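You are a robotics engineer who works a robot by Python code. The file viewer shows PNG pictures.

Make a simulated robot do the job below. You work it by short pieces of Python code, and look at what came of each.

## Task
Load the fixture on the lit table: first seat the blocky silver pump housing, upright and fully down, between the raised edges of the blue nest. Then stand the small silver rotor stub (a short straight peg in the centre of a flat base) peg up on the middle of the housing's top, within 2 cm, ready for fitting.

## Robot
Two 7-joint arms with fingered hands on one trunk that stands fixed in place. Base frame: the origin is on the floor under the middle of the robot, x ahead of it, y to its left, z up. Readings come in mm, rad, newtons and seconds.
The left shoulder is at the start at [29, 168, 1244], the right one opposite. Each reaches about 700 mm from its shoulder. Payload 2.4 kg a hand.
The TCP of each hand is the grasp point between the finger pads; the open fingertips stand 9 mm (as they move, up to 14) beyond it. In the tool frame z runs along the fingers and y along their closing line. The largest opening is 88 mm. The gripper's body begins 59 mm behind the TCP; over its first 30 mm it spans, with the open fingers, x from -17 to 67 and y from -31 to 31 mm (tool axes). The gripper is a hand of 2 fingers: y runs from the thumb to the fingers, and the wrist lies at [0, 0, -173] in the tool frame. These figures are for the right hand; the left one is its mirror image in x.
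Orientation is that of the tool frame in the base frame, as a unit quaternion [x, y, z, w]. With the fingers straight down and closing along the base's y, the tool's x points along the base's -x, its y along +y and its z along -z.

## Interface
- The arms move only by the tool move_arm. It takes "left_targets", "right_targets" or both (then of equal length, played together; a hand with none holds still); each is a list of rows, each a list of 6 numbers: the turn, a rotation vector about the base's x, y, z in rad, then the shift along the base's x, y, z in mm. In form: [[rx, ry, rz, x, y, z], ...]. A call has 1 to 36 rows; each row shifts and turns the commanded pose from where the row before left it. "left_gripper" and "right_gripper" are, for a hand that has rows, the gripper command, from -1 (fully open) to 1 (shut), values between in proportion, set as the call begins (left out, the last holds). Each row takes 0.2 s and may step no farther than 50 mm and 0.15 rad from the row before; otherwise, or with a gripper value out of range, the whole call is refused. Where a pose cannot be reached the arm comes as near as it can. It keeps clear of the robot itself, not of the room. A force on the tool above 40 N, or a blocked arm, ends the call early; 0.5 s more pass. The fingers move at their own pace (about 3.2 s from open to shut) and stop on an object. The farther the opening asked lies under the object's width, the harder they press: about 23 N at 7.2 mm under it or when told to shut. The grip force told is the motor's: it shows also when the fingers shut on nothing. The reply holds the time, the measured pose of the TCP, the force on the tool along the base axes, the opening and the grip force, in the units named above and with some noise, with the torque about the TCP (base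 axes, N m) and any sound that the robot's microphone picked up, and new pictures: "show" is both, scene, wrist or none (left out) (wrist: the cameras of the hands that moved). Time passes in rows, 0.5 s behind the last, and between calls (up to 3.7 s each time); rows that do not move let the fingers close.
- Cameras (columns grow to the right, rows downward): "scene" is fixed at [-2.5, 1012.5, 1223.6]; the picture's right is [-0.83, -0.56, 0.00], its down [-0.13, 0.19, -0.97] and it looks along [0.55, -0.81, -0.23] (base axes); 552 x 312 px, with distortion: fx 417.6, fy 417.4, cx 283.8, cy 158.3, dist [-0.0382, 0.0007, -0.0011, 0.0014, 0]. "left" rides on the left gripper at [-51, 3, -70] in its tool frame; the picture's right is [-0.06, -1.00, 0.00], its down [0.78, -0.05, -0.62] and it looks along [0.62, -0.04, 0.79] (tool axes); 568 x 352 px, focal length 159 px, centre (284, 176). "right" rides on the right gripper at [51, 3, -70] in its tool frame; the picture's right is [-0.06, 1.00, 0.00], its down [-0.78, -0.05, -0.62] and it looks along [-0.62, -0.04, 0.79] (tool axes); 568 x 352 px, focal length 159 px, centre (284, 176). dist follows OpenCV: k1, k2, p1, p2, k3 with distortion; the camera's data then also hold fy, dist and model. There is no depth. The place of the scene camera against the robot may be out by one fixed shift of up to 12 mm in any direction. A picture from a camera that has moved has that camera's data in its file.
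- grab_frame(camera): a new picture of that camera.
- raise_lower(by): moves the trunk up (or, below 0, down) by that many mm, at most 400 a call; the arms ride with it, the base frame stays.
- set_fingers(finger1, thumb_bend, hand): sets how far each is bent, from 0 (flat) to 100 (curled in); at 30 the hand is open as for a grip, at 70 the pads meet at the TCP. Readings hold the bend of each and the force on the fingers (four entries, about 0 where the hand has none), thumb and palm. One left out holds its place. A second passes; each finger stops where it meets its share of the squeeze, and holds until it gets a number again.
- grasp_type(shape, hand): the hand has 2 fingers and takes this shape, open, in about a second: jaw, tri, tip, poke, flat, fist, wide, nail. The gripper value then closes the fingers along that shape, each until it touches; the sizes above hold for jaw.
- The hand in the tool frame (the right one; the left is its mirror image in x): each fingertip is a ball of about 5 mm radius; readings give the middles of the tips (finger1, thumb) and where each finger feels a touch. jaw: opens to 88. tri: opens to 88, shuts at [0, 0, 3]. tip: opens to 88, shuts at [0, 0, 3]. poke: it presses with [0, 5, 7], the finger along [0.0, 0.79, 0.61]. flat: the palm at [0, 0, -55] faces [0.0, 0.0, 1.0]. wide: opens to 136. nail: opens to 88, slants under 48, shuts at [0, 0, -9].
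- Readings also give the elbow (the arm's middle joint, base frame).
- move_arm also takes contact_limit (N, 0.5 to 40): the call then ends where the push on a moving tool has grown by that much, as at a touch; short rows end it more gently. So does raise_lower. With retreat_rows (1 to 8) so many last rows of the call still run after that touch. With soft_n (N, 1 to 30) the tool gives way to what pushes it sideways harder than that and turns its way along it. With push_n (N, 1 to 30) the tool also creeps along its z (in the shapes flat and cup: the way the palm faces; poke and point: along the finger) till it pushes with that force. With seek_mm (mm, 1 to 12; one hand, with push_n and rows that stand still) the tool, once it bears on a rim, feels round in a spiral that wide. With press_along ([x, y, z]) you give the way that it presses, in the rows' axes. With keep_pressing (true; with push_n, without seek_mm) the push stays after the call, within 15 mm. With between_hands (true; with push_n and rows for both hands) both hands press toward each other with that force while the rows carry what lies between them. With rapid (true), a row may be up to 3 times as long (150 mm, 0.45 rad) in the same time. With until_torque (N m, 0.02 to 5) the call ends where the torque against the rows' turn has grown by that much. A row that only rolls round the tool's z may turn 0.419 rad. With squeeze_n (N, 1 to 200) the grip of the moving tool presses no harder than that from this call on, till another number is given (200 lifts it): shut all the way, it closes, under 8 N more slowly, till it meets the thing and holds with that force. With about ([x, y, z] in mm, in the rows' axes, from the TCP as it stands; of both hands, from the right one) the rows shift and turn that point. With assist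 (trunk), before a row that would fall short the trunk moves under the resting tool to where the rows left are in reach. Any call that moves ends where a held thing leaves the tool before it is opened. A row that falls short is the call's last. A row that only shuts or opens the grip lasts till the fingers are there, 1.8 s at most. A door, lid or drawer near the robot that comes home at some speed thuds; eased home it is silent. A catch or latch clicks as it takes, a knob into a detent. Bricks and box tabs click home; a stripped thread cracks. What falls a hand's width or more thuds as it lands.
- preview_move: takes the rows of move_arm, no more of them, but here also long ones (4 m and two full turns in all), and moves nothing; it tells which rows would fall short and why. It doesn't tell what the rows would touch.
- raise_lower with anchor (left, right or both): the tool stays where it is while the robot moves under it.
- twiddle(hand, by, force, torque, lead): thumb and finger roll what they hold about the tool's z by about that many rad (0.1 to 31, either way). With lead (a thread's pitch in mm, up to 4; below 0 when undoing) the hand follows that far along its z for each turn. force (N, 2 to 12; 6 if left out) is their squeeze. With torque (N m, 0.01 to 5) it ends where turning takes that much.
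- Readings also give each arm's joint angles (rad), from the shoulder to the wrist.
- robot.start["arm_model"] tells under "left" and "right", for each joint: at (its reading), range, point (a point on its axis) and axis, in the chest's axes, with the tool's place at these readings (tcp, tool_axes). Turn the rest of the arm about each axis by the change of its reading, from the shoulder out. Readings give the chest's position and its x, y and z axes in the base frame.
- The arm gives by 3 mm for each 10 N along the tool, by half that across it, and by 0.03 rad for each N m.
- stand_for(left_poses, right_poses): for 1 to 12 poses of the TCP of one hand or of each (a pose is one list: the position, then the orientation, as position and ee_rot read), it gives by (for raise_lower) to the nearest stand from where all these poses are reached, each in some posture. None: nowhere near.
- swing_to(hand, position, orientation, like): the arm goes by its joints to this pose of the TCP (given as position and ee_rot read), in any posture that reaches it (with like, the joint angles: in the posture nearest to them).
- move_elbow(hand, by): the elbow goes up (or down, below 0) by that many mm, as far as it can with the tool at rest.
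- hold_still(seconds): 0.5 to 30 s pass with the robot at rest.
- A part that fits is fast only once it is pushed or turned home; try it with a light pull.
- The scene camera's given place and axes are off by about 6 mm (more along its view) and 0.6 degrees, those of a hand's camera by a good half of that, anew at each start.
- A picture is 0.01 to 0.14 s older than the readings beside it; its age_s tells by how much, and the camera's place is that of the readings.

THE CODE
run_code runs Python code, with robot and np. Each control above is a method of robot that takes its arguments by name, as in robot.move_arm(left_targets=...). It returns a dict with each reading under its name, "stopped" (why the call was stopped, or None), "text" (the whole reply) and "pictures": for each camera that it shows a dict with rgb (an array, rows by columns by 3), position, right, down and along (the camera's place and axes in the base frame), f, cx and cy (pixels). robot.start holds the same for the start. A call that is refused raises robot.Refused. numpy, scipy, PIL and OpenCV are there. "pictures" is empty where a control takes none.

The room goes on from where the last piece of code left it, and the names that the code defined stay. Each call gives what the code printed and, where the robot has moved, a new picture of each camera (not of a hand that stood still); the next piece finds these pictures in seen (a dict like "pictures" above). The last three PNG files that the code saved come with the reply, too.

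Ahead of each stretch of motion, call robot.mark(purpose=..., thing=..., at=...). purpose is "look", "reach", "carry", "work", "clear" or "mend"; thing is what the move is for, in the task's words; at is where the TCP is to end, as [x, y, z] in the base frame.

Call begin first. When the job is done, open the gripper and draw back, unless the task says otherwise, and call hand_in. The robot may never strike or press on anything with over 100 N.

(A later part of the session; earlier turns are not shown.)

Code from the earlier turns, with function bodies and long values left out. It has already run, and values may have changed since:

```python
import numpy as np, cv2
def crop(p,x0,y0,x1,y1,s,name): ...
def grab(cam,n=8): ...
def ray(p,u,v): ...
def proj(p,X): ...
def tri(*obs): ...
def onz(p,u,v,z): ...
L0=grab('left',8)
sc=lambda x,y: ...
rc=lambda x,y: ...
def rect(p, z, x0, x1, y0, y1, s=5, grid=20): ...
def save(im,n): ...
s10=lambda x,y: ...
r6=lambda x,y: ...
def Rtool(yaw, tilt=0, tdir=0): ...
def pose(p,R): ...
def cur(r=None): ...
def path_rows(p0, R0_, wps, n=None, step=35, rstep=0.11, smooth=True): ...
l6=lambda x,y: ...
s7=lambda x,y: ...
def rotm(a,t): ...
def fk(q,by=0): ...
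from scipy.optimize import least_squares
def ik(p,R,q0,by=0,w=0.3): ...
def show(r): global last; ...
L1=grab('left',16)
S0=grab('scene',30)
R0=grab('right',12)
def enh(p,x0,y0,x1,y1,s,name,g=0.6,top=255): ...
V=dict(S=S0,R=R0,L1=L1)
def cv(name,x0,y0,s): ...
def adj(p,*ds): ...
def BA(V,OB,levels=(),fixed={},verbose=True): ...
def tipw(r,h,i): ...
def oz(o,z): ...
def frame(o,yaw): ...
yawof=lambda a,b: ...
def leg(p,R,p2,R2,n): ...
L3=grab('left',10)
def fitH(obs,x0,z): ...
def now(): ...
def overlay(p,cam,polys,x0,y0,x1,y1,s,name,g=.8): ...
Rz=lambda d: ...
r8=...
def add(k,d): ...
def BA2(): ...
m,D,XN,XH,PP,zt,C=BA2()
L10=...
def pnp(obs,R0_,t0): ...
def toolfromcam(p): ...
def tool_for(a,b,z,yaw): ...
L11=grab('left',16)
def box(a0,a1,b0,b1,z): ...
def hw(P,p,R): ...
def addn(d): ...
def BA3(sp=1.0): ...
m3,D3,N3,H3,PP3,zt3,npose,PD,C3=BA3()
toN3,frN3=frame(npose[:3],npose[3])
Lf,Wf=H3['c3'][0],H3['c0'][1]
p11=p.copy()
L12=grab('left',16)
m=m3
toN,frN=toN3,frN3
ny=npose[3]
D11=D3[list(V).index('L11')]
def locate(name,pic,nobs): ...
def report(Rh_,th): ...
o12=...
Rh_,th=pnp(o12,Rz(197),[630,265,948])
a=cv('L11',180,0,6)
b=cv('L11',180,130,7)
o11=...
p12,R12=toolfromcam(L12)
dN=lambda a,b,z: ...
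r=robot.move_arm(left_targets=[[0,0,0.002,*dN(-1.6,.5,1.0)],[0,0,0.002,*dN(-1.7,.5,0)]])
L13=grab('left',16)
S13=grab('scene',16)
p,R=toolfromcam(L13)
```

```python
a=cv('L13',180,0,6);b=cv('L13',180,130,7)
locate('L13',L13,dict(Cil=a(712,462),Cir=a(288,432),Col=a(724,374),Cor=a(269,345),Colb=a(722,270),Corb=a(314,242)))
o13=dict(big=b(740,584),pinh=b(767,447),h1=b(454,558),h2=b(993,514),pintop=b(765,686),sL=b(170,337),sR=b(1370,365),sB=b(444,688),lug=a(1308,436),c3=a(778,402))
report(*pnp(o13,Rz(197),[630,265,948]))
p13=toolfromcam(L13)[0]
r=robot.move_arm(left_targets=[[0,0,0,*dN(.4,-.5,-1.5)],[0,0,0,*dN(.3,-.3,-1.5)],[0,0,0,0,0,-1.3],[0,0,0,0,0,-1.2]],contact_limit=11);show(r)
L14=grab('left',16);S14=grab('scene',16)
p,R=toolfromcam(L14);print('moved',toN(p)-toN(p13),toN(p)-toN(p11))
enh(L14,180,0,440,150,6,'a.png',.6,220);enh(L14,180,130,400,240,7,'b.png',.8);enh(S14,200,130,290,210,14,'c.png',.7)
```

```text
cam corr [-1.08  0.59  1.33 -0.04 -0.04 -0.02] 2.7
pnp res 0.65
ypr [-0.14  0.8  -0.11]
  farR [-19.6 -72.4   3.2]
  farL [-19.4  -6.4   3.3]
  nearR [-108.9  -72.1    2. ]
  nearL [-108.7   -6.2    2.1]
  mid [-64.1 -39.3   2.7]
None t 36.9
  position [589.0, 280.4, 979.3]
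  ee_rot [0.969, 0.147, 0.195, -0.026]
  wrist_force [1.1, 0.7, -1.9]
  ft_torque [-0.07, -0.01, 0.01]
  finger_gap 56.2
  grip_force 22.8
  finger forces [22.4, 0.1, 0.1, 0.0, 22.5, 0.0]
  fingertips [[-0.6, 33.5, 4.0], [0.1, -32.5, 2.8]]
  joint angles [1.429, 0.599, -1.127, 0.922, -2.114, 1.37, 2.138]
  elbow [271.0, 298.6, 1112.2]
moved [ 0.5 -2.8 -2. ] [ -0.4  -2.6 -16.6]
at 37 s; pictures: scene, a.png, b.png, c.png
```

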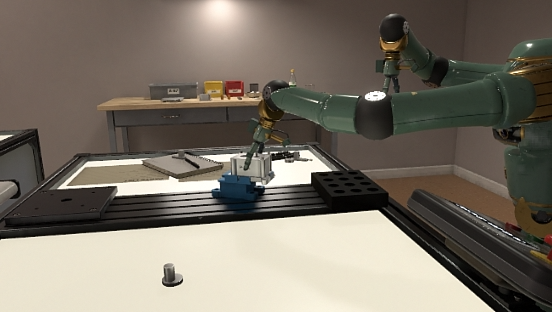

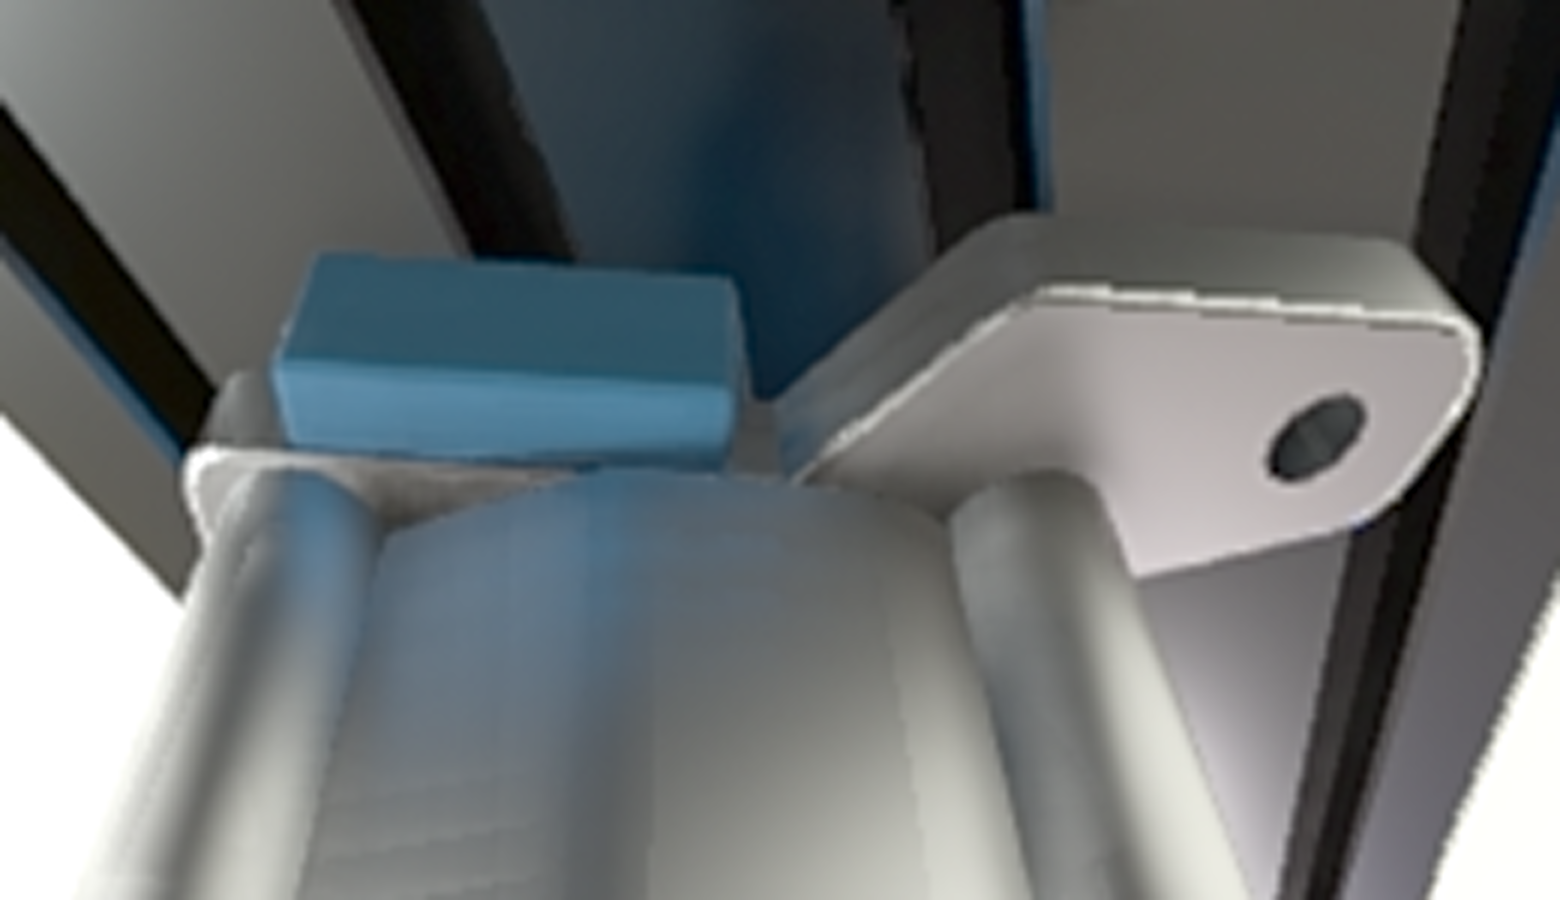

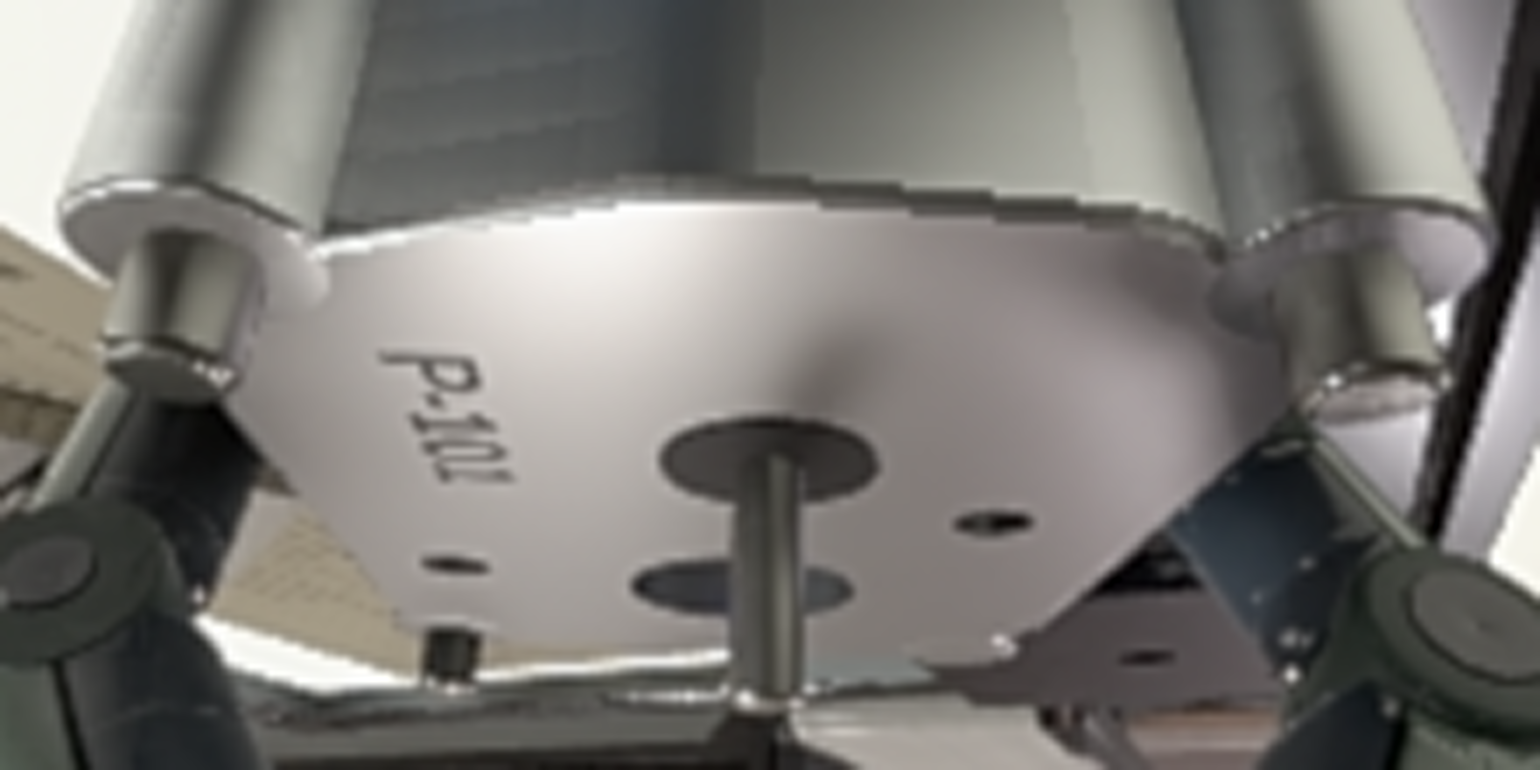

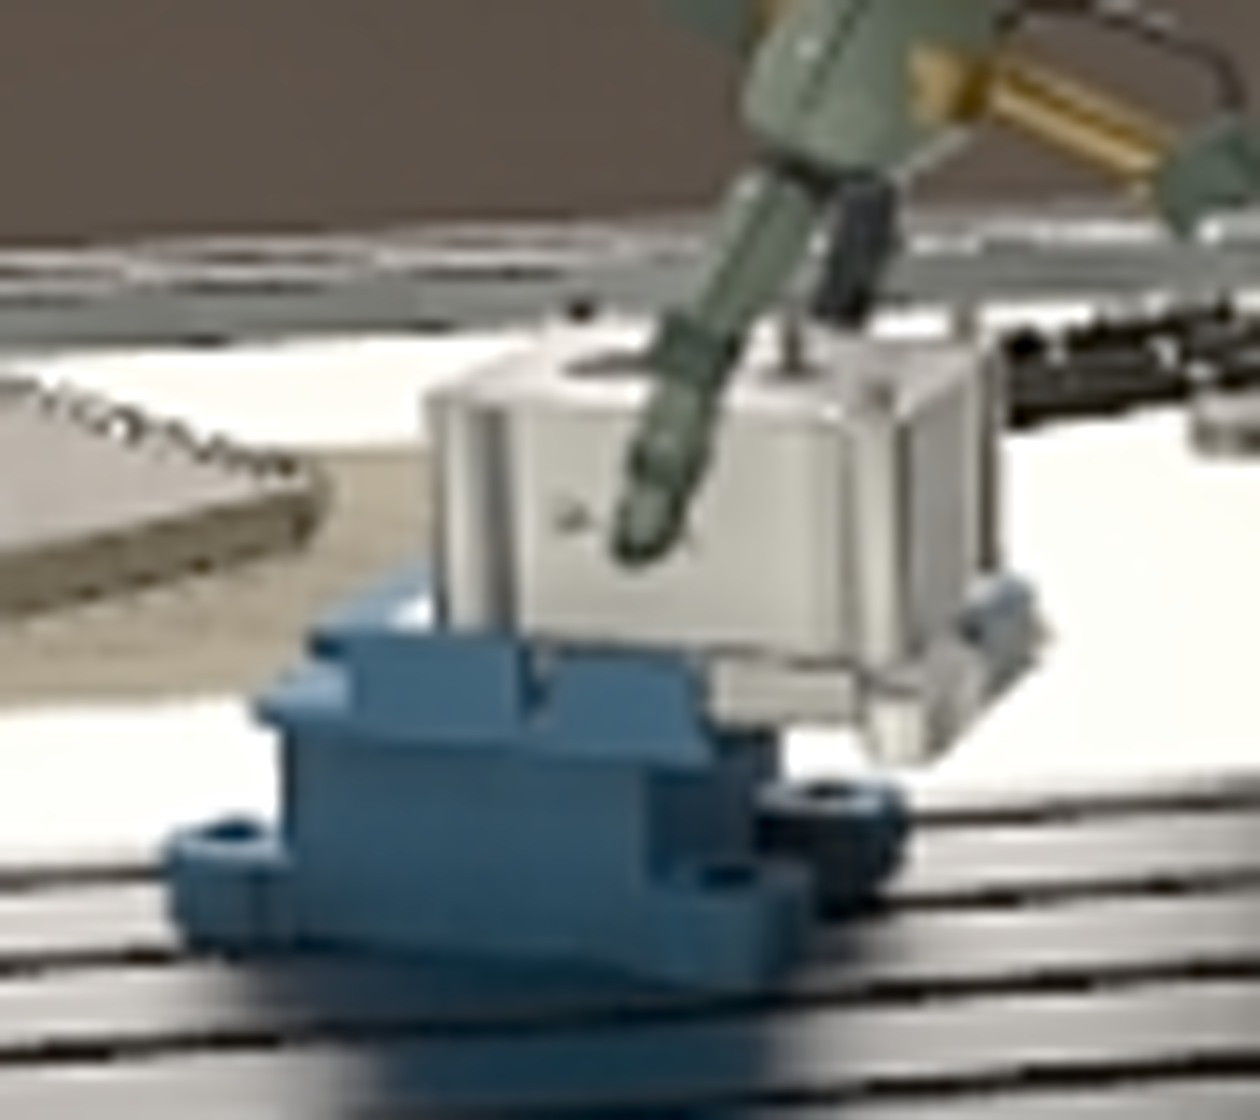

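```python
def locate(name,pic,nobs,sp=3):
    c0=adj(pic,m,D11)
    def cam(d):
        c=dict(c0);c['position']=c0['position']+d;return c
    def f(d): return np.r_[np.concatenate([(proj(cam(d),frN(N3[n]))[0]-o[1:3])/.35 for n,o in nobs.items()]),d/np.array([sp,sp,.5])]
    r=least_squares(f,np.zeros(3));print('cam corr',r.x.round(2),np.abs(r.fun).max().round(1));C[name]=cam(r.x);return r.x
a=cv('L14',180,0,6);b=cv('L14',180,130,7)
dc=locate('L14',L14,dict(Cil=a(726,474),Cir=a(291,445),Col=a(737,386),Cor=a(272,356),Colb=a(734,279),Corb=a(317,252)))
o14=dict(big=b(741,589),pinh=b(768,464),h1=b(455,565),h2=b(993,523),pintop=b(768,703),sL=b(170,374),sR=b(1372,397),sB=b(448,690),lug=a(1316,439),c3=a(778,400))
Rh14,th14=pnp(o14,Rz(197),[630,265,948]);report(Rh14,th14);th14=th14-dc
print('top centre',Rh14.apply([49,-34,51])+th14)
enh(S14,152,255,192,293,25,'a.png',.7)
enh(L1,128,0,170,24,25,'b.png',.7)
# pendant top edge from the hand views
C['L3']=adj(L3,m);C['L0']=adj(L0,m)
def T(*os): return tri(*[(C[o[0]],o[1],o[2]) for o in os])
l0=cv('L0',180,120,6);s7=cv('S',390,160,7);l2=cv('L2',0,0,3);l3=cv('L3',0,0,3)
print('led',T(l0(770,258),l2(399,535),l3(296,714)));print('corner',T(l0(625,200),s7(195,205)));print('estop',T(l0(265,645),s7(1150,560)))
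for z in (1010,1020,1030): print(z,oz(l0(610,195),z),oz(l0(200,520),z),proj(C['S'],oz(l0(400,360),z))*7-[390*7,160*7],proj(C['L3'],oz(l0(610,195),z))*3)
```

```text
cam corr [ 1.14  1.44 -0.4 ] 1.8
pnp res 0.84
ypr [-0.1  -0.5   0.35]
  farR [-19.7 -73.4   0.5]
  farL [-19.6  -7.4   0.1]
  nearR [-109.   -73.2    1.3]
  nearL [-108.9   -7.3    0.9]
  mid [-64.3 -40.3   0.7]
top centre [587.44832501 279.76563631 997.26742203]
led (array([140. , 335.7, 983.6]), [1.3, 1.5, 0.5])
corner (array([ 173.6,  384.3, 1015.1]), [2.2, 2.2])
estop (array([ -16.2,  510.8, 1026.6]), [2.3, 2.3])
1010 [ 174.2  389.2 1010. ] [  31.5  530.2 1010. ] [[392.38477834 373.05474562]] [[108.5928458  774.22300235]]
1020 [ 180.   389.3 1020. ] [  43.5  524.1 1020. ] [[355.16588065 312.58223803]] [[ 93.23901425 813.6392721 ]]
1030 [ 185.8  389.5 1030. ] [  55.5  518.1 1030. ] [[318.43437313 252.95624543]] [[ 75.8254013  856.87606352]]
at 37 s; pictures: a.png, b.png
```

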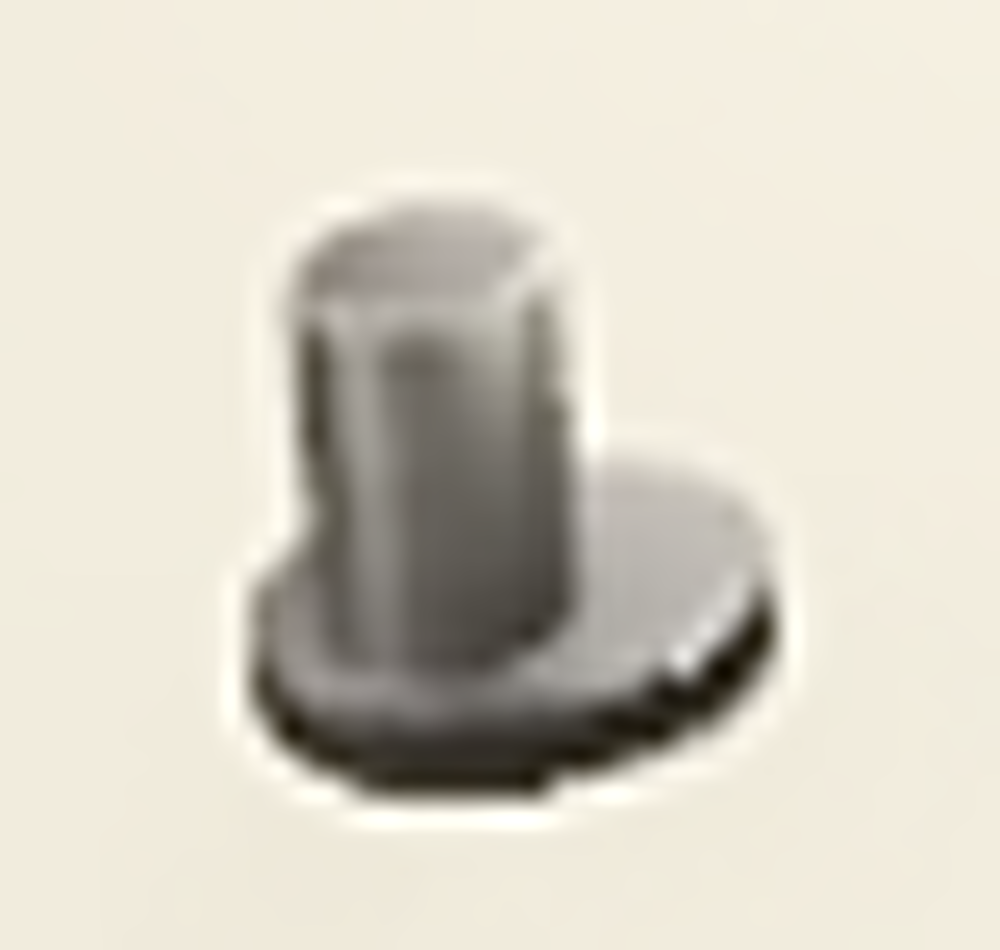

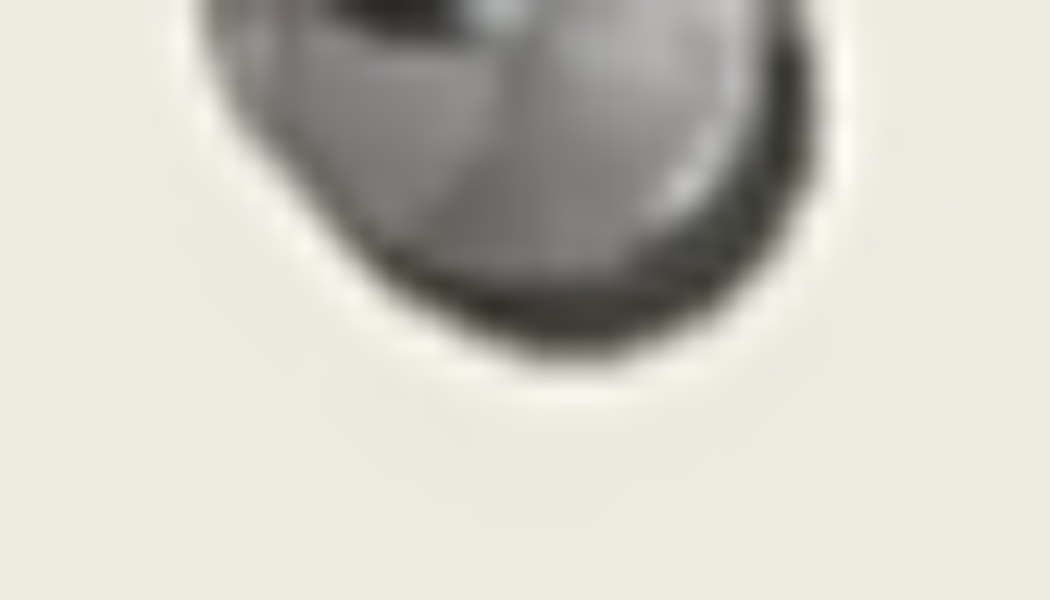

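```python
R14=grab('right',16)
a1=enh(S0,165,142,200,166,20,'a.png',.9);a2=enh(S0,275,145,320,169,20,'a.png',.9);save(np.hstack([a1,a2]),'a.png')
b1=enh(R14,222,205,282,255,12,'b.png',.9);b2=enh(R14,290,240,350,290,12,'b.png',.9)
b3=enh(R0,228,185,288,235,12,'b.png',.9);b4=enh(R0,290,215,350,265,12,'b.png',.9)
save(np.vstack([np.hstack([b1,b2]),np.hstack([b3,b4])]),'b.png')
c1=enh(L10,145,160,205,215,12,'c.png',.9);c2=enh(L1,513,255,568,310,12,'c.png',.9);save(np.hstack([c1,c2]),'c.png')
print('notebook thing',tri((C['S'],181,153),(C['R'],311.8,251)))
sa=cv('S',152,255,25)
print([oz(sa(*q),zt3) for q in ((250,690),(450,800),(775,610),(650,755),(310,765))])
print(oz(sa(450,615),zt3+4))
```

```text
notebook thing (array([1026.1,   99.9,  913.9]), [3.0, 3.0])
[array([476.6, 644.6, 883.5]), array([456.2, 646.3, 883.5]), array([456.8, 619.6, 883.5]), array([450.1, 635.9, 883.5]), array([466.5, 648.4, 883.5])]
[467.6 636.  887.5]
at 37 s; pictures: a.png, b.png, c.png
```

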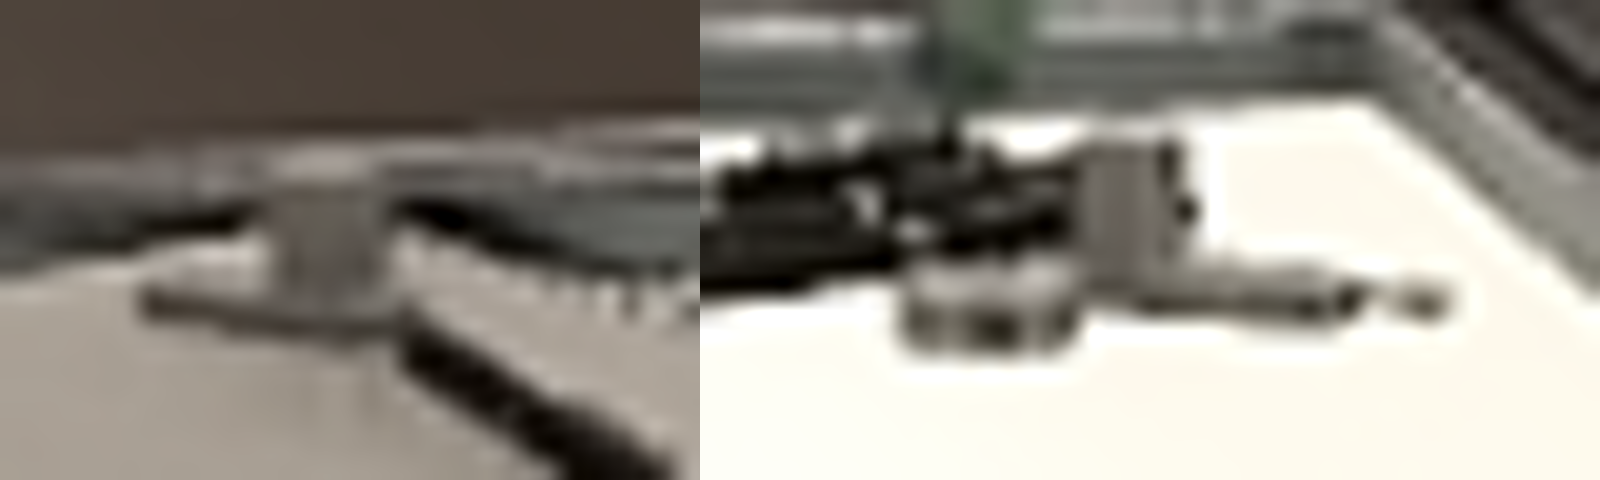

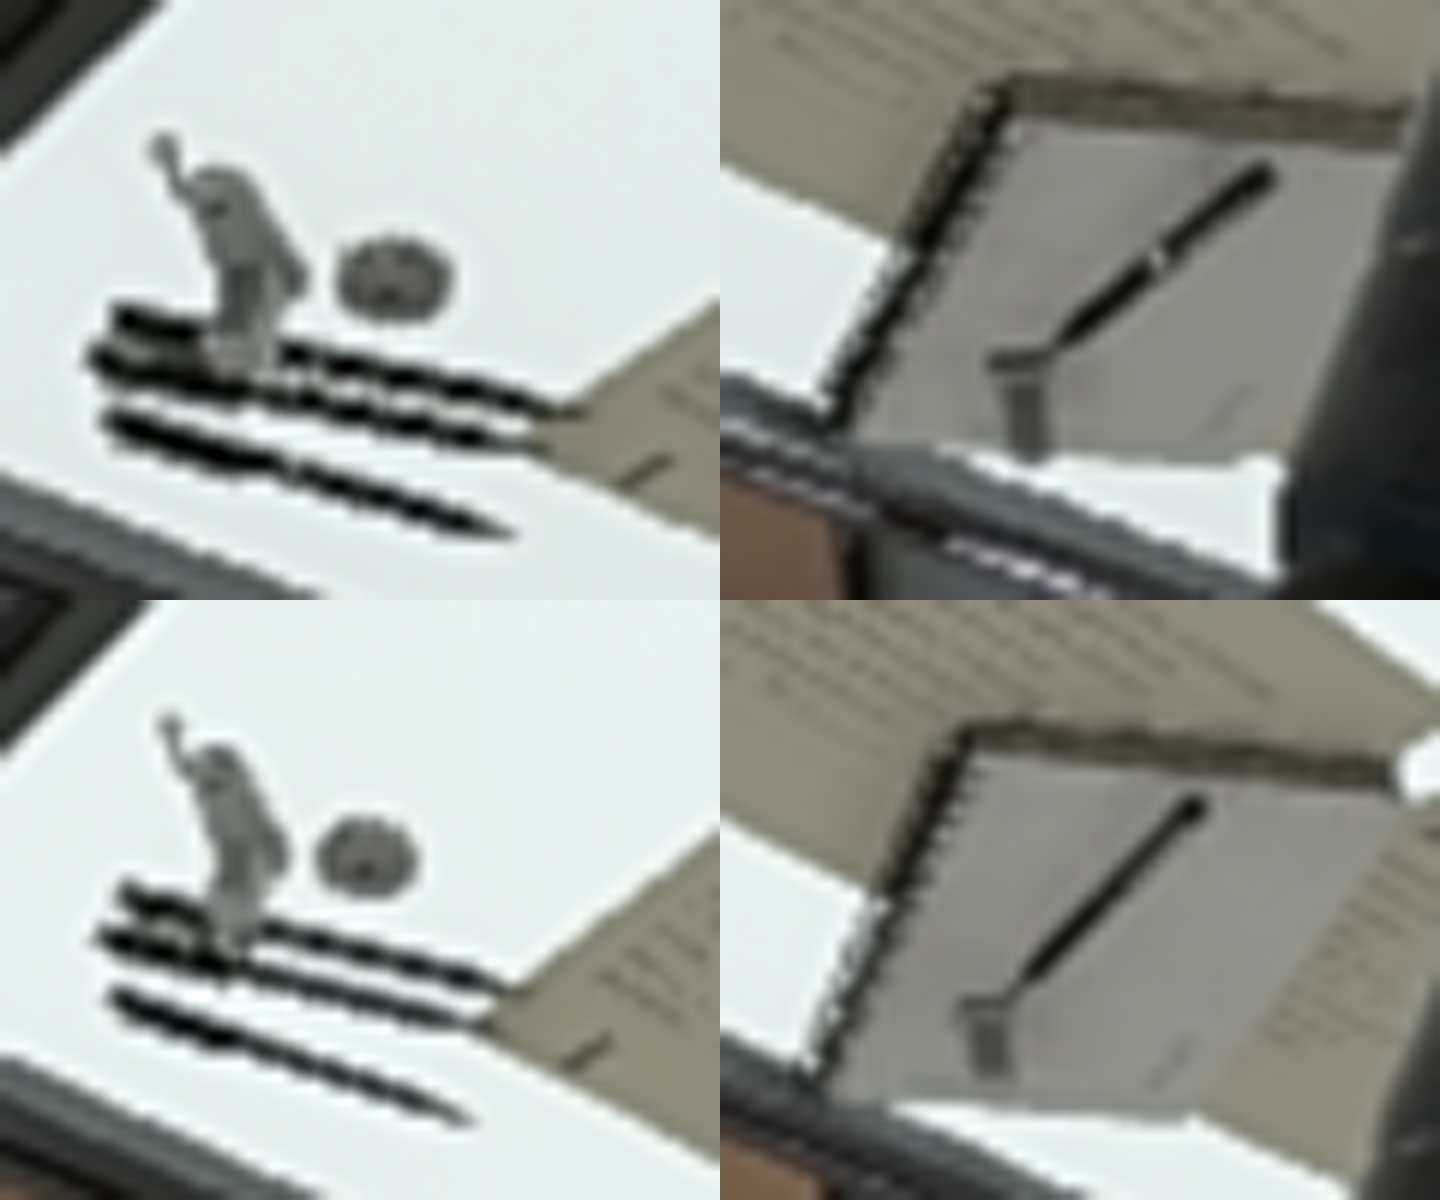

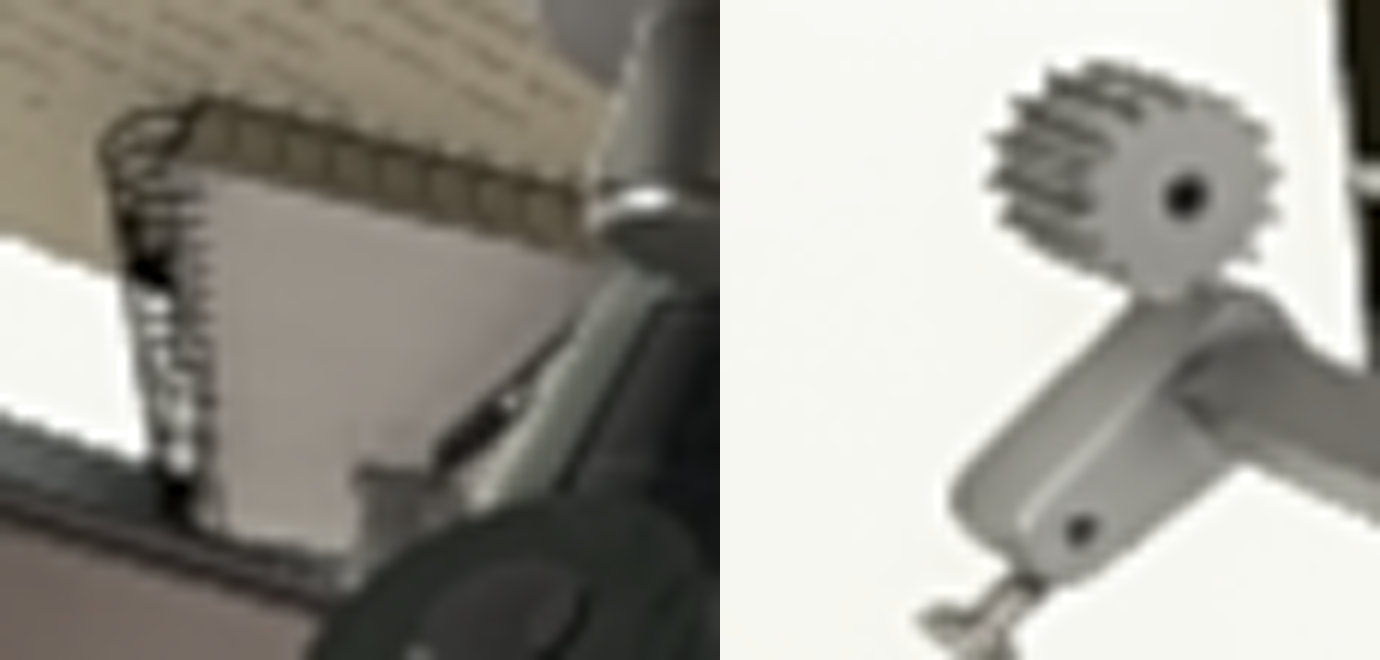

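```python
CH=np.array(last['chest position']);CA=np.array(last['chest axes']).T;CH=np.array([22,1,1154.])
q=np.array(last['left_joint angles']);p,R=toolfromcam(L14);off=p-fk(q)[0];print(off,fk(q)[2][3],last['left_elbow'],last['chest position'])
print('peg top',[oz(sa(425,262),zt3+z) for z in (26,28,30,32)])
GS=np.array([467.6,636,zt3+20]);RS=Rtool(137,57,47)
preS=GS+RS.apply([0,0,-50])+[0,0,35]
upN=p+dN(-22,0,62)
def segd(a,b,c,d):
    t=np.linspace(0,1,40)[:,None];A=a+(b-a)*t;B=c+(d-c)*t;return np.linalg.norm(A[:,None]-B[None],axis=2).min()
pe=(np.array([178,382,1018.]),np.array([40,525,1018.]))
def clr(q):
    J=fk(q)[2];return round(min(segd(J[1],J[3],*pe),segd(J[3],J[5],*pe)))
print('earlier clearance',clr(np.array(r8['left_joint angles'])))
qa,e=ik(upN-off,R,q);print(qa.round(2),e)
for q3 in (-1.9,-2.2):
    qb,e=ik(preS-off,RS,np.array([1.5,1.1,q3,0.9,-1.9,0.4,-0.3]));print(qb.round(2),e)
    for s in np.linspace(0,1,9):
        a_,b_,J,_=fk(qa+(qb-qa)*s);print('   ',a_.round(),J[3].round(),clr(qa+(qb-qa)*s),(a_+b_@[0,50,0])[2].round(),(a_+b_@[0,-50,0])[2].round(),(a_+b_@[-60,0,-65]).round())
    qq=qb
    for s in np.linspace(0,1,5):
        qq,e=ik(preS+(GS-preS)*s-off,RS,qq);print('  in',qq.round(2),round(e,1),fk(qq)[2][3].round(),clr(qq))
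```

```text
[ 2.82924965  0.53994087 -2.76109659] [ 273.0530279   298.63583153 1114.1942848 ] [271.0, 298.6, 1112.2] [23.5, 1.5, 1153.7]
peg top [array([470.4, 633.2, 909.5]), array([467.3, 635.7, 911.5]), array([464.2, 638.2, 913.5]), array([461.1, 640.7, 915.5])]
earlier clearance 78
[ 1.52  0.67 -1.1   1.1  -2.08  1.55  2.21] 0.0002447787156129473
[ 1.59  1.4  -1.87  1.24 -2.5   0.62 -0.24] 0.0010504435193316591
    [ 563.  272. 1043.] [ 265.  316. 1137.] 159 1044.0 1043.0 [ 487.  248. 1080.]
    [ 567.  322. 1036.] [ 251.  335. 1138.] 147 1026.0 1046.0 [ 485.  309. 1067.]
    [ 564.  371. 1030.] [ 236.  353. 1139.] 136 1008.0 1052.0 [ 481.  370. 1061.]
    [ 556.  419. 1024.] [ 218.  370. 1140.] 129 993.0 1055.0 [ 476.  427. 1061.]
    [ 542.  464. 1017.] [ 199.  386. 1141.] 125 981.0 1053.0 [ 469.  478. 1065.]
    [ 523.  506. 1008.] [ 179.  399. 1142.] 124 974.0 1043.0 [ 461.  521. 1070.]
    [499. 544. 998.] [ 157.  411. 1142.] 122 970.0 1025.0 [ 451.  553. 1072.]
    [470. 577. 985.] [ 133.  421. 1142.] 117 970.0 1000.0 [ 438.  575. 1067.]
    [436. 605. 968.] [ 109.  429. 1141.] 110 968.0 968.0 [ 421.  589. 1054.]
  in [ 1.59  1.4  -1.87  1.24 -2.5   0.62 -0.24] 0.0 [ 109.  429. 1141.] 110
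  in [ 1.54  1.34 -1.88  1.13 -2.49  0.55 -0.22] 0.0 [ 124.  424. 1136.] 105
  in [ 1.49  1.27 -1.9   1.   -2.46  0.47 -0.2 ] 0.0 [ 141.  417. 1128.] 100
  in [ 1.43  1.19 -1.91  0.84 -2.39  0.38 -0.22] 0.0 [ 159.  408. 1117.] 92
  in [ 1.36  1.08 -1.94  0.63 -2.2   0.28 -0.35] 0.0 [ 181.  393. 1101.] 80
[ 1.74  1.39 -2.05  1.24 -2.49  0.6  -0.2 ] 0.0011121194918334014
    [ 563.  272. 1043.] [ 265.  316. 1137.] 159 1044.0 1043.0 [ 487.  248. 1080.]
    [ 568.  322. 1040.] [ 252.  335. 1141.] 150 1029.0 1051.0 [ 486.  308. 1070.]
    [ 566.  371. 1037.] [ 237.  353. 1145.] 142 1014.0 1060.0 [ 483.  369. 1067.]
    [ 558.  419. 1033.] [ 220.  369. 1148.] 136 1001.0 1066.0 [ 478.  427. 1070.]
    [ 545.  465. 1028.] [ 201.  385. 1150.] 133 991.0 1065.0 [ 471.  478. 1076.]
    [ 525.  507. 1019.] [ 180.  399. 1151.] 133 984.0 1054.0 [ 463.  520. 1081.]
    [ 501.  545. 1007.] [ 159.  411. 1151.] 131 980.0 1034.0 [ 453.  553. 1081.]
    [471. 578. 990.] [ 135.  421. 1150.] 125 975.0 1005.0 [ 439.  575. 1073.]
    [436. 605. 968.] [ 111.  429. 1147.] 114 968.0 968.0 [ 421.  589. 1054.]
  in [ 1.74  1.39 -2.05  1.24 -2.49  0.6  -0.2 ] 0.0 [ 111.  429. 1147.] 114
  in [ 1.67  1.33 -2.07  1.13 -2.48  0.52 -0.16] 0.0 [ 127.  423. 1143.] 111
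  in [ 1.6   1.26 -2.08  1.   -2.45  0.44 -0.13] 0.0 [ 145.  416. 1135.] 106
  in [ 1.52  1.17 -2.09  0.84 -2.38  0.35 -0.13] 0.0 [ 163.  407. 1124.] 98
  in [ 1.43  1.06 -2.12  0.63 -2.17  0.24 -0.25] 0.0 [ 185.  391. 1107.] 85
at 37 s; pictures: none, as the robot has not moved
```

```python
w1=p+dN(-8,0,52);w2=np.array([562,325,1066.])
R2=Rz(-15)*R
qa,e=ik(w2-off,R2,q);qb,e=ik(preS-off,RS,np.array([1.8,1.38,-2.15,1.24,-2.48,0.6,-0.2]));print(qb.round(2))
Hp=Rh14.apply(np.array([[u,w,60] for u in np.linspace(10,90,9) for w in np.linspace(-66,0,7)]+[[62,-35,66]]))+th14
md=min(np.linalg.norm(Hp-(a_+b_@np.array(t_)),axis=1).min() for s in np.linspace(0,1,40) for a_,b_,_,_ in [fk(qa+(qb-qa)*s)] for t_ in ([0,48,5],[0,-48,5]));print('min dist',md)
robot.mark(purpose='clear',thing='pump housing',at=list(map(float,w2)))
r=robot.move_arm(left_targets=[[0]*6],left_gripper=-0.65);show(r)
L15=grab('left',10)
if r['left_finger_gap']>70 and md>25:
    r=robot.move_arm(left_targets=path_rows(p,R,[(w1,R),(w2,R2)],n=8));show(r)
    L16=grab('left',10)
    if r['stopped'] is None:
        robot.mark(purpose='reach',thing='rotor stub',at=list(map(float,GS)))
        r=robot.swing_to(hand='left',position=list(map(float,preS)),orientation=list(map(float,RS.as_quat())),like=list(map(float,qb)));show(r)
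        L17=grab('left',12);S17=grab('scene',16);C['L17']=adj(L17,m)
        circ=lambda c,r_:np.array([[c[0]+r_*np.cos(t),c[1]+r_*np.sin(t),c[2]] for t in np.linspace(0,2*np.pi,50)])
        overlay(L17,C['L17'],[(circ([465,632.5,zt3+4],15.5),(255,0,0)),(circ([467.6,636,zt3+28],7.7),(0,255,0))],224,110,344,220,9,'a.png')
        enh(S17,200,130,290,210,14,'b.png',.7);enh(L16,0,0,568,352,2.5,'c.png',.8)
```

```text
[ 1.8   1.39 -2.14  1.24 -2.49  0.59 -0.18]
min dist 47.031673257992296
None t 39.0
  position [588.0, 279.7, 977.9]
  ee_rot [0.969, 0.147, 0.194, -0.027]
  wrist_force [0.1, 0.0, -0.3]
  ft_torque [-0.02, 0.01, 0.01]
  finger_gap 72.9
  grip_force 0.0
  finger forces [0.0, 0.0, 0.0, 0.0, 0.0, 0.0]
  fingertips [[-0.1, 41.7, 3.0], [-0.3, -42.6, 2.9]]
  joint angles [1.431, 0.597, -1.129, 0.92, -2.114, 1.372, 2.138]
  elbow [272.7, 297.0, 1115.1]
None t 41.1
  position [561.2, 326.0, 1065.7]
  ee_rot [0.981, 0.024, 0.194, 0.001]
  wrist_force [0.2, -0.8, 0.3]
  ft_torque [-0.05, -0.02, -0.01]
  finger_gap 73.0
  grip_force 0.1
  finger forces [0.0, 0.0, 0.0, 0.0, 0.0, 0.0]
  fingertips [[-0.1, 41.7, 3.0], [-0.3, -42.6, 2.9]]
  joint angles [1.569, 0.754, -1.054, 0.977, -1.958, 1.534, 1.763]
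  elbow [253.4, 333.7, 1151.5]
None t 43.7
  position [439.1, 604.4, 965.5]
  ee_rot [-0.352, 0.806, 0.189, 0.437]
  wrist_force [0.2, 0.7, 0.5]
  ft_torque [-0.02, 0.02, -0.04]
  finger_gap 73.0
  grip_force 0.1
  finger forces [0.0, 0.0, 0.1, 0.1, 0.0, 0.0]
  fingertips [[-0.1, 41.7, 3.0], [-0.3, -42.6, 2.9]]
  joint angles [1.73, 1.4, -2.037, 1.255, -2.501, 0.613, -0.199]
  elbow [108.9, 429.3, 1145.0]
at 44 s; pictures: scene, left, a.png, b.png, c.png
```

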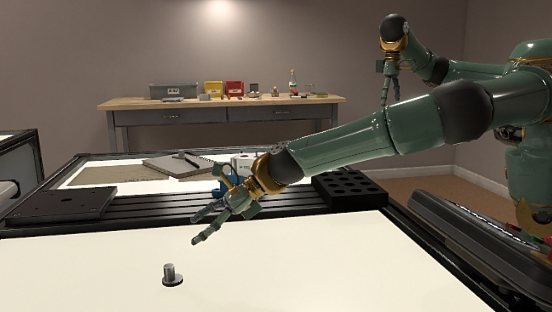

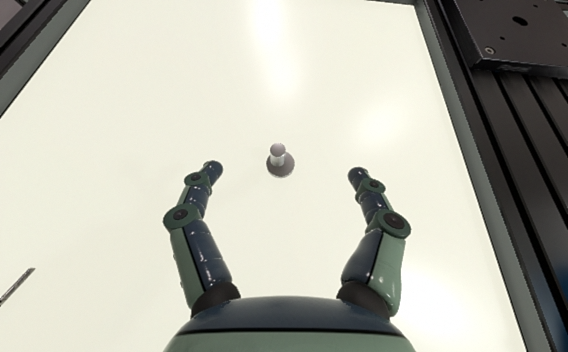

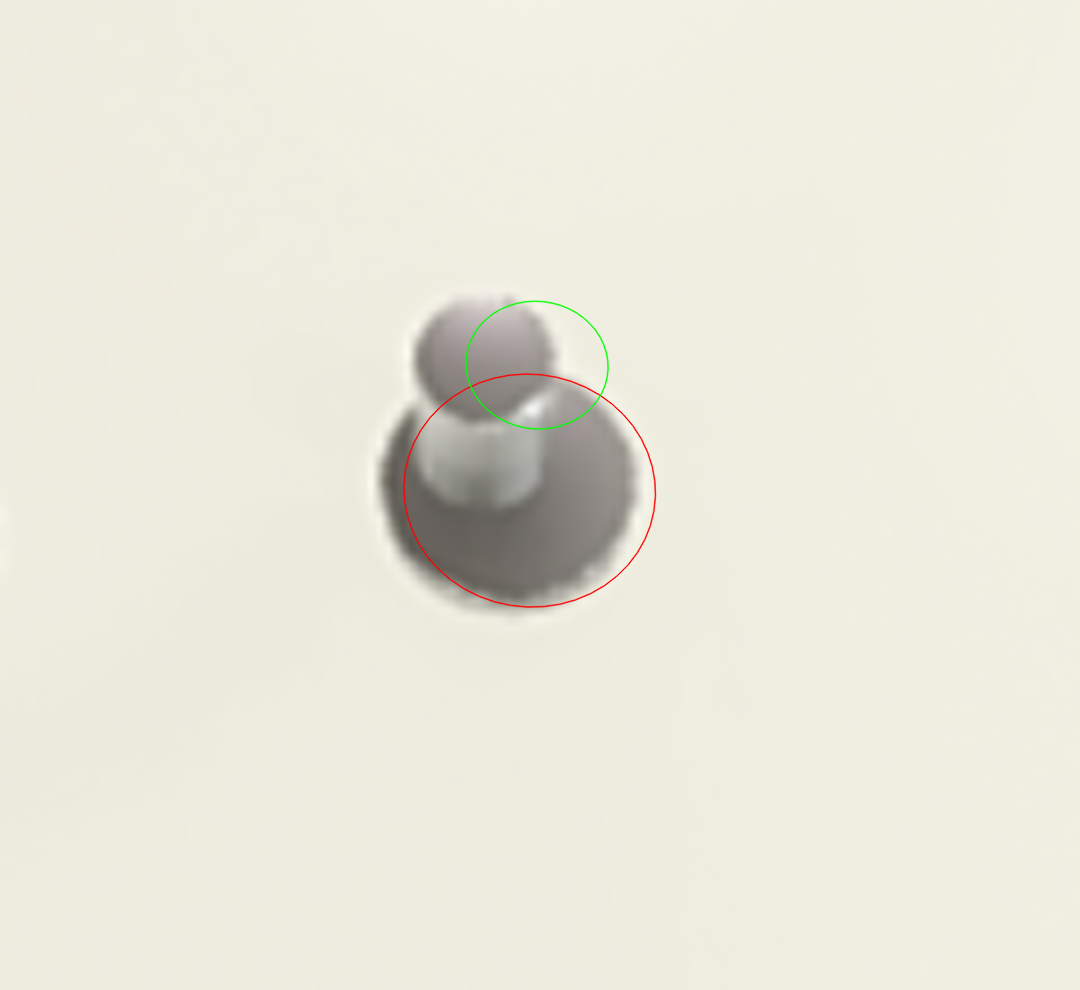

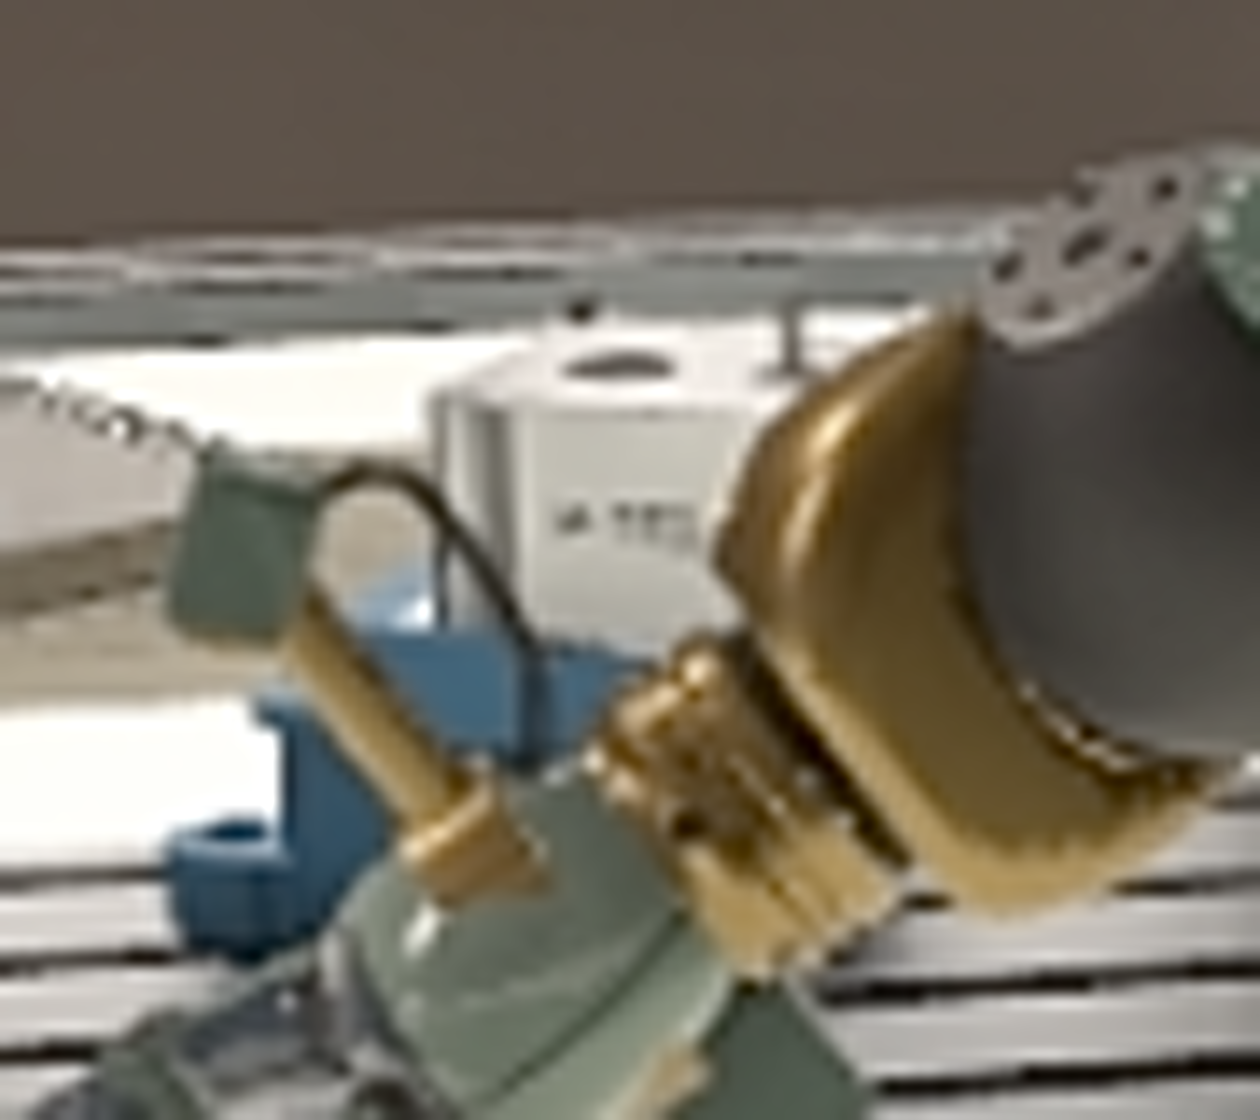

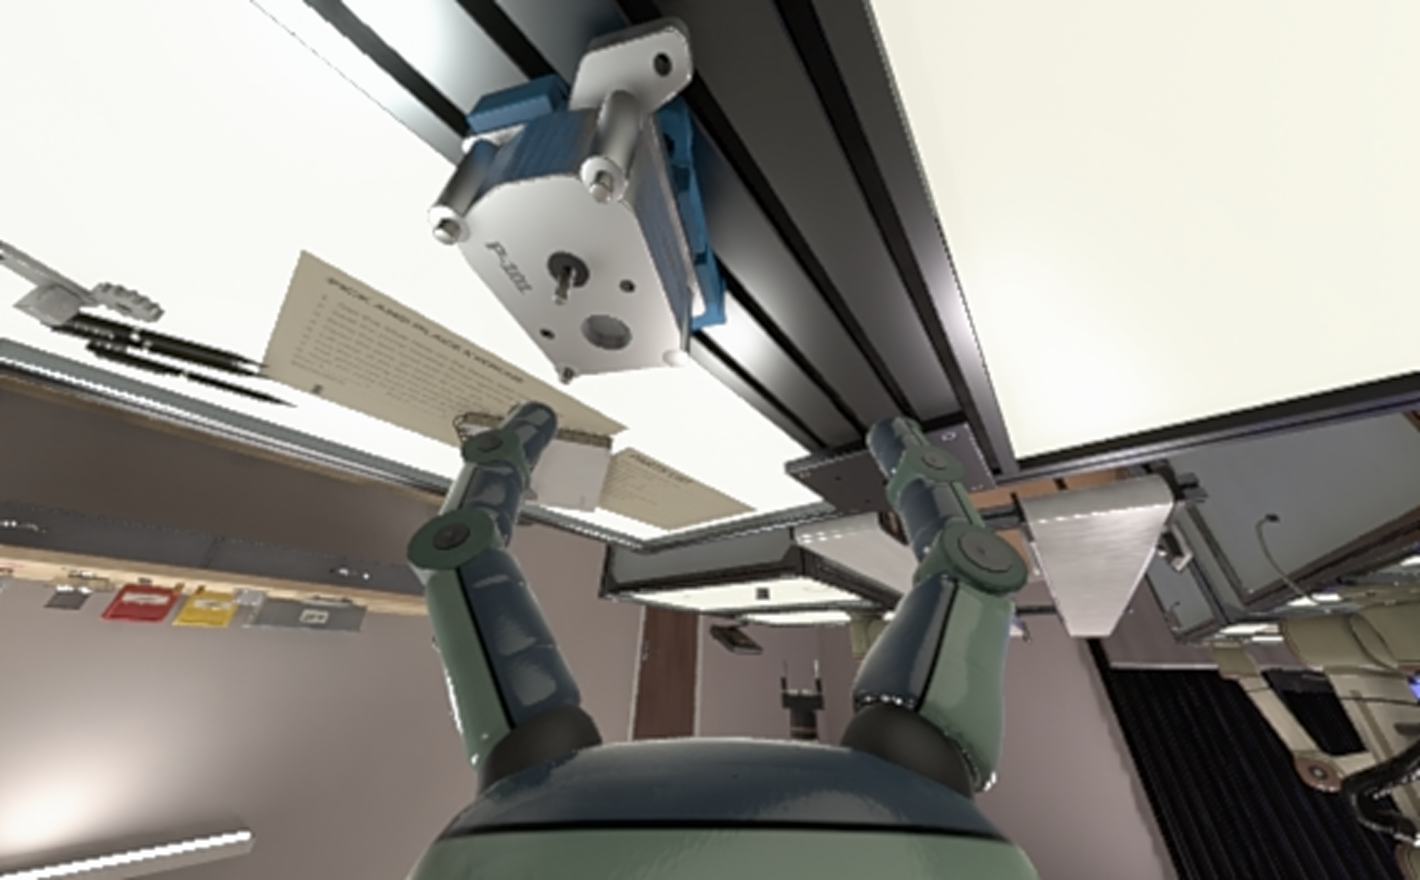

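```python
a=cv('L17',224,110,9)
top,e1=T(a(485,358),sa(425,262));bs,e2=T(a(508,482),sa(510,590));print(top,e1,bs,e2)
top=oz(a(485,358),top[2]);bs=oz(a(508,482),bs[2]);print(top,bs,'peg foot',oz(a(481,452),bs[2]))
print('peg dia',np.linalg.norm(oz(a(414,356),top[2])-oz(a(556,360),top[2])),'base dia',np.linalg.norm(oz(a(379,478),bs[2])-oz(a(637,486),bs[2])))
GS=np.array([top[0],top[1],top[2]-9.5]);print(GS)
p,R=toolfromcam(L17)
RS=Rtool(138,58,48)
rows=path_rows(p,R,[(GS,RS)],n=7)
t=robot.preview_move(left_targets=rows)['text'];print(t)
off=p-fk(np.array(last['left_joint angles']))[0]
qq=np.array(last['left_joint angles'])
for s in np.linspace(0,1,5):
    qq,e=ik(p+(GS-p)*s-off,RS,qq);print('  in',qq.round(2),round(e,1),fk(qq)[2][3].round(),clr(qq))
if t.startswith('every') and max(e1)<2.5 and 897<GS[2]<908:
    robot.mark(purpose='reach',thing='rotor stub',at=list(map(float,GS)))
    r=robot.move_arm(left_targets=rows,left_gripper=0.15);show(r);print('clear',clr(np.array(r['left_joint angles'])))
    L18=grab('left',12);S18=grab('scene',10);C['L18']=adj(L18,m);p,R=toolfromcam(L18);print(p)
    overlay(L18,C['L18'],[(circ(bs,15.8),(255,0,0)),(circ(top,7.7),(0,255,0)),(p,(0,0,255))],214,120,354,250,8,'a.png')
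    enh(S18,130,215,260,305,10,'b.png',.8)
```

```text
[462.9 639.1 914.2] [0.1, 0.1] [463.1 634.4 889.7] [0.5, 0.5]
[462.7 639.  914.2] [462.7 634.  889.7] peg foot [462.7 639.2 889.7]
peg dia 15.023315213360815 base dia 31.30814590485992
[462.7 639.  904.7]
every row is in reach
left fingertips at the last pose, as now bent (base frame): [[434.0, 670.0, 903.0], [496.0, 613.0, 902.0]]
  in [ 1.72  1.4  -2.03  1.26 -2.55  0.63 -0.14] 0.0 [ 110.  429. 1146.] 113
  in [ 1.66  1.34 -2.05  1.15 -2.54  0.55 -0.1 ] 0.0 [ 125.  424. 1142.] 109
  in [ 1.59  1.27 -2.06  1.03 -2.53  0.47 -0.06] 0.0 [ 141.  418. 1135.] 105
  in [ 1.52  1.19 -2.07  0.88 -2.48  0.38 -0.05] 0.0 [ 159.  409. 1124.] 97
  in [ 1.43  1.09 -2.1   0.68 -2.34  0.28 -0.1 ] 0.0 [ 179.  395. 1109.] 86
None t 46.2
  position [464.9, 640.1, 904.1]
  ee_rot [-0.354, 0.8, 0.201, 0.442]
  wrist_force [-0.1, 0.2, 0.2]
  ft_torque [0.0, -0.03, 0.0]
  finger_gap 37.1
  grip_force 0.0
  finger forces [0.1, 0.0, 0.1, 0.0, 0.0, 0.1]
  fingertips [[0.2, 23.7, 3.6], [0.0, -25.5, 2.6]]
  joint angles [1.414, 1.079, -2.072, 0.665, -2.356, 0.279, -0.106]
  elbow [181.5, 395.2, 1106.9]
clear 84
[464.57620107 638.23683939 904.15206309]
at 46 s; pictures: scene, left, a.png, b.png
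```

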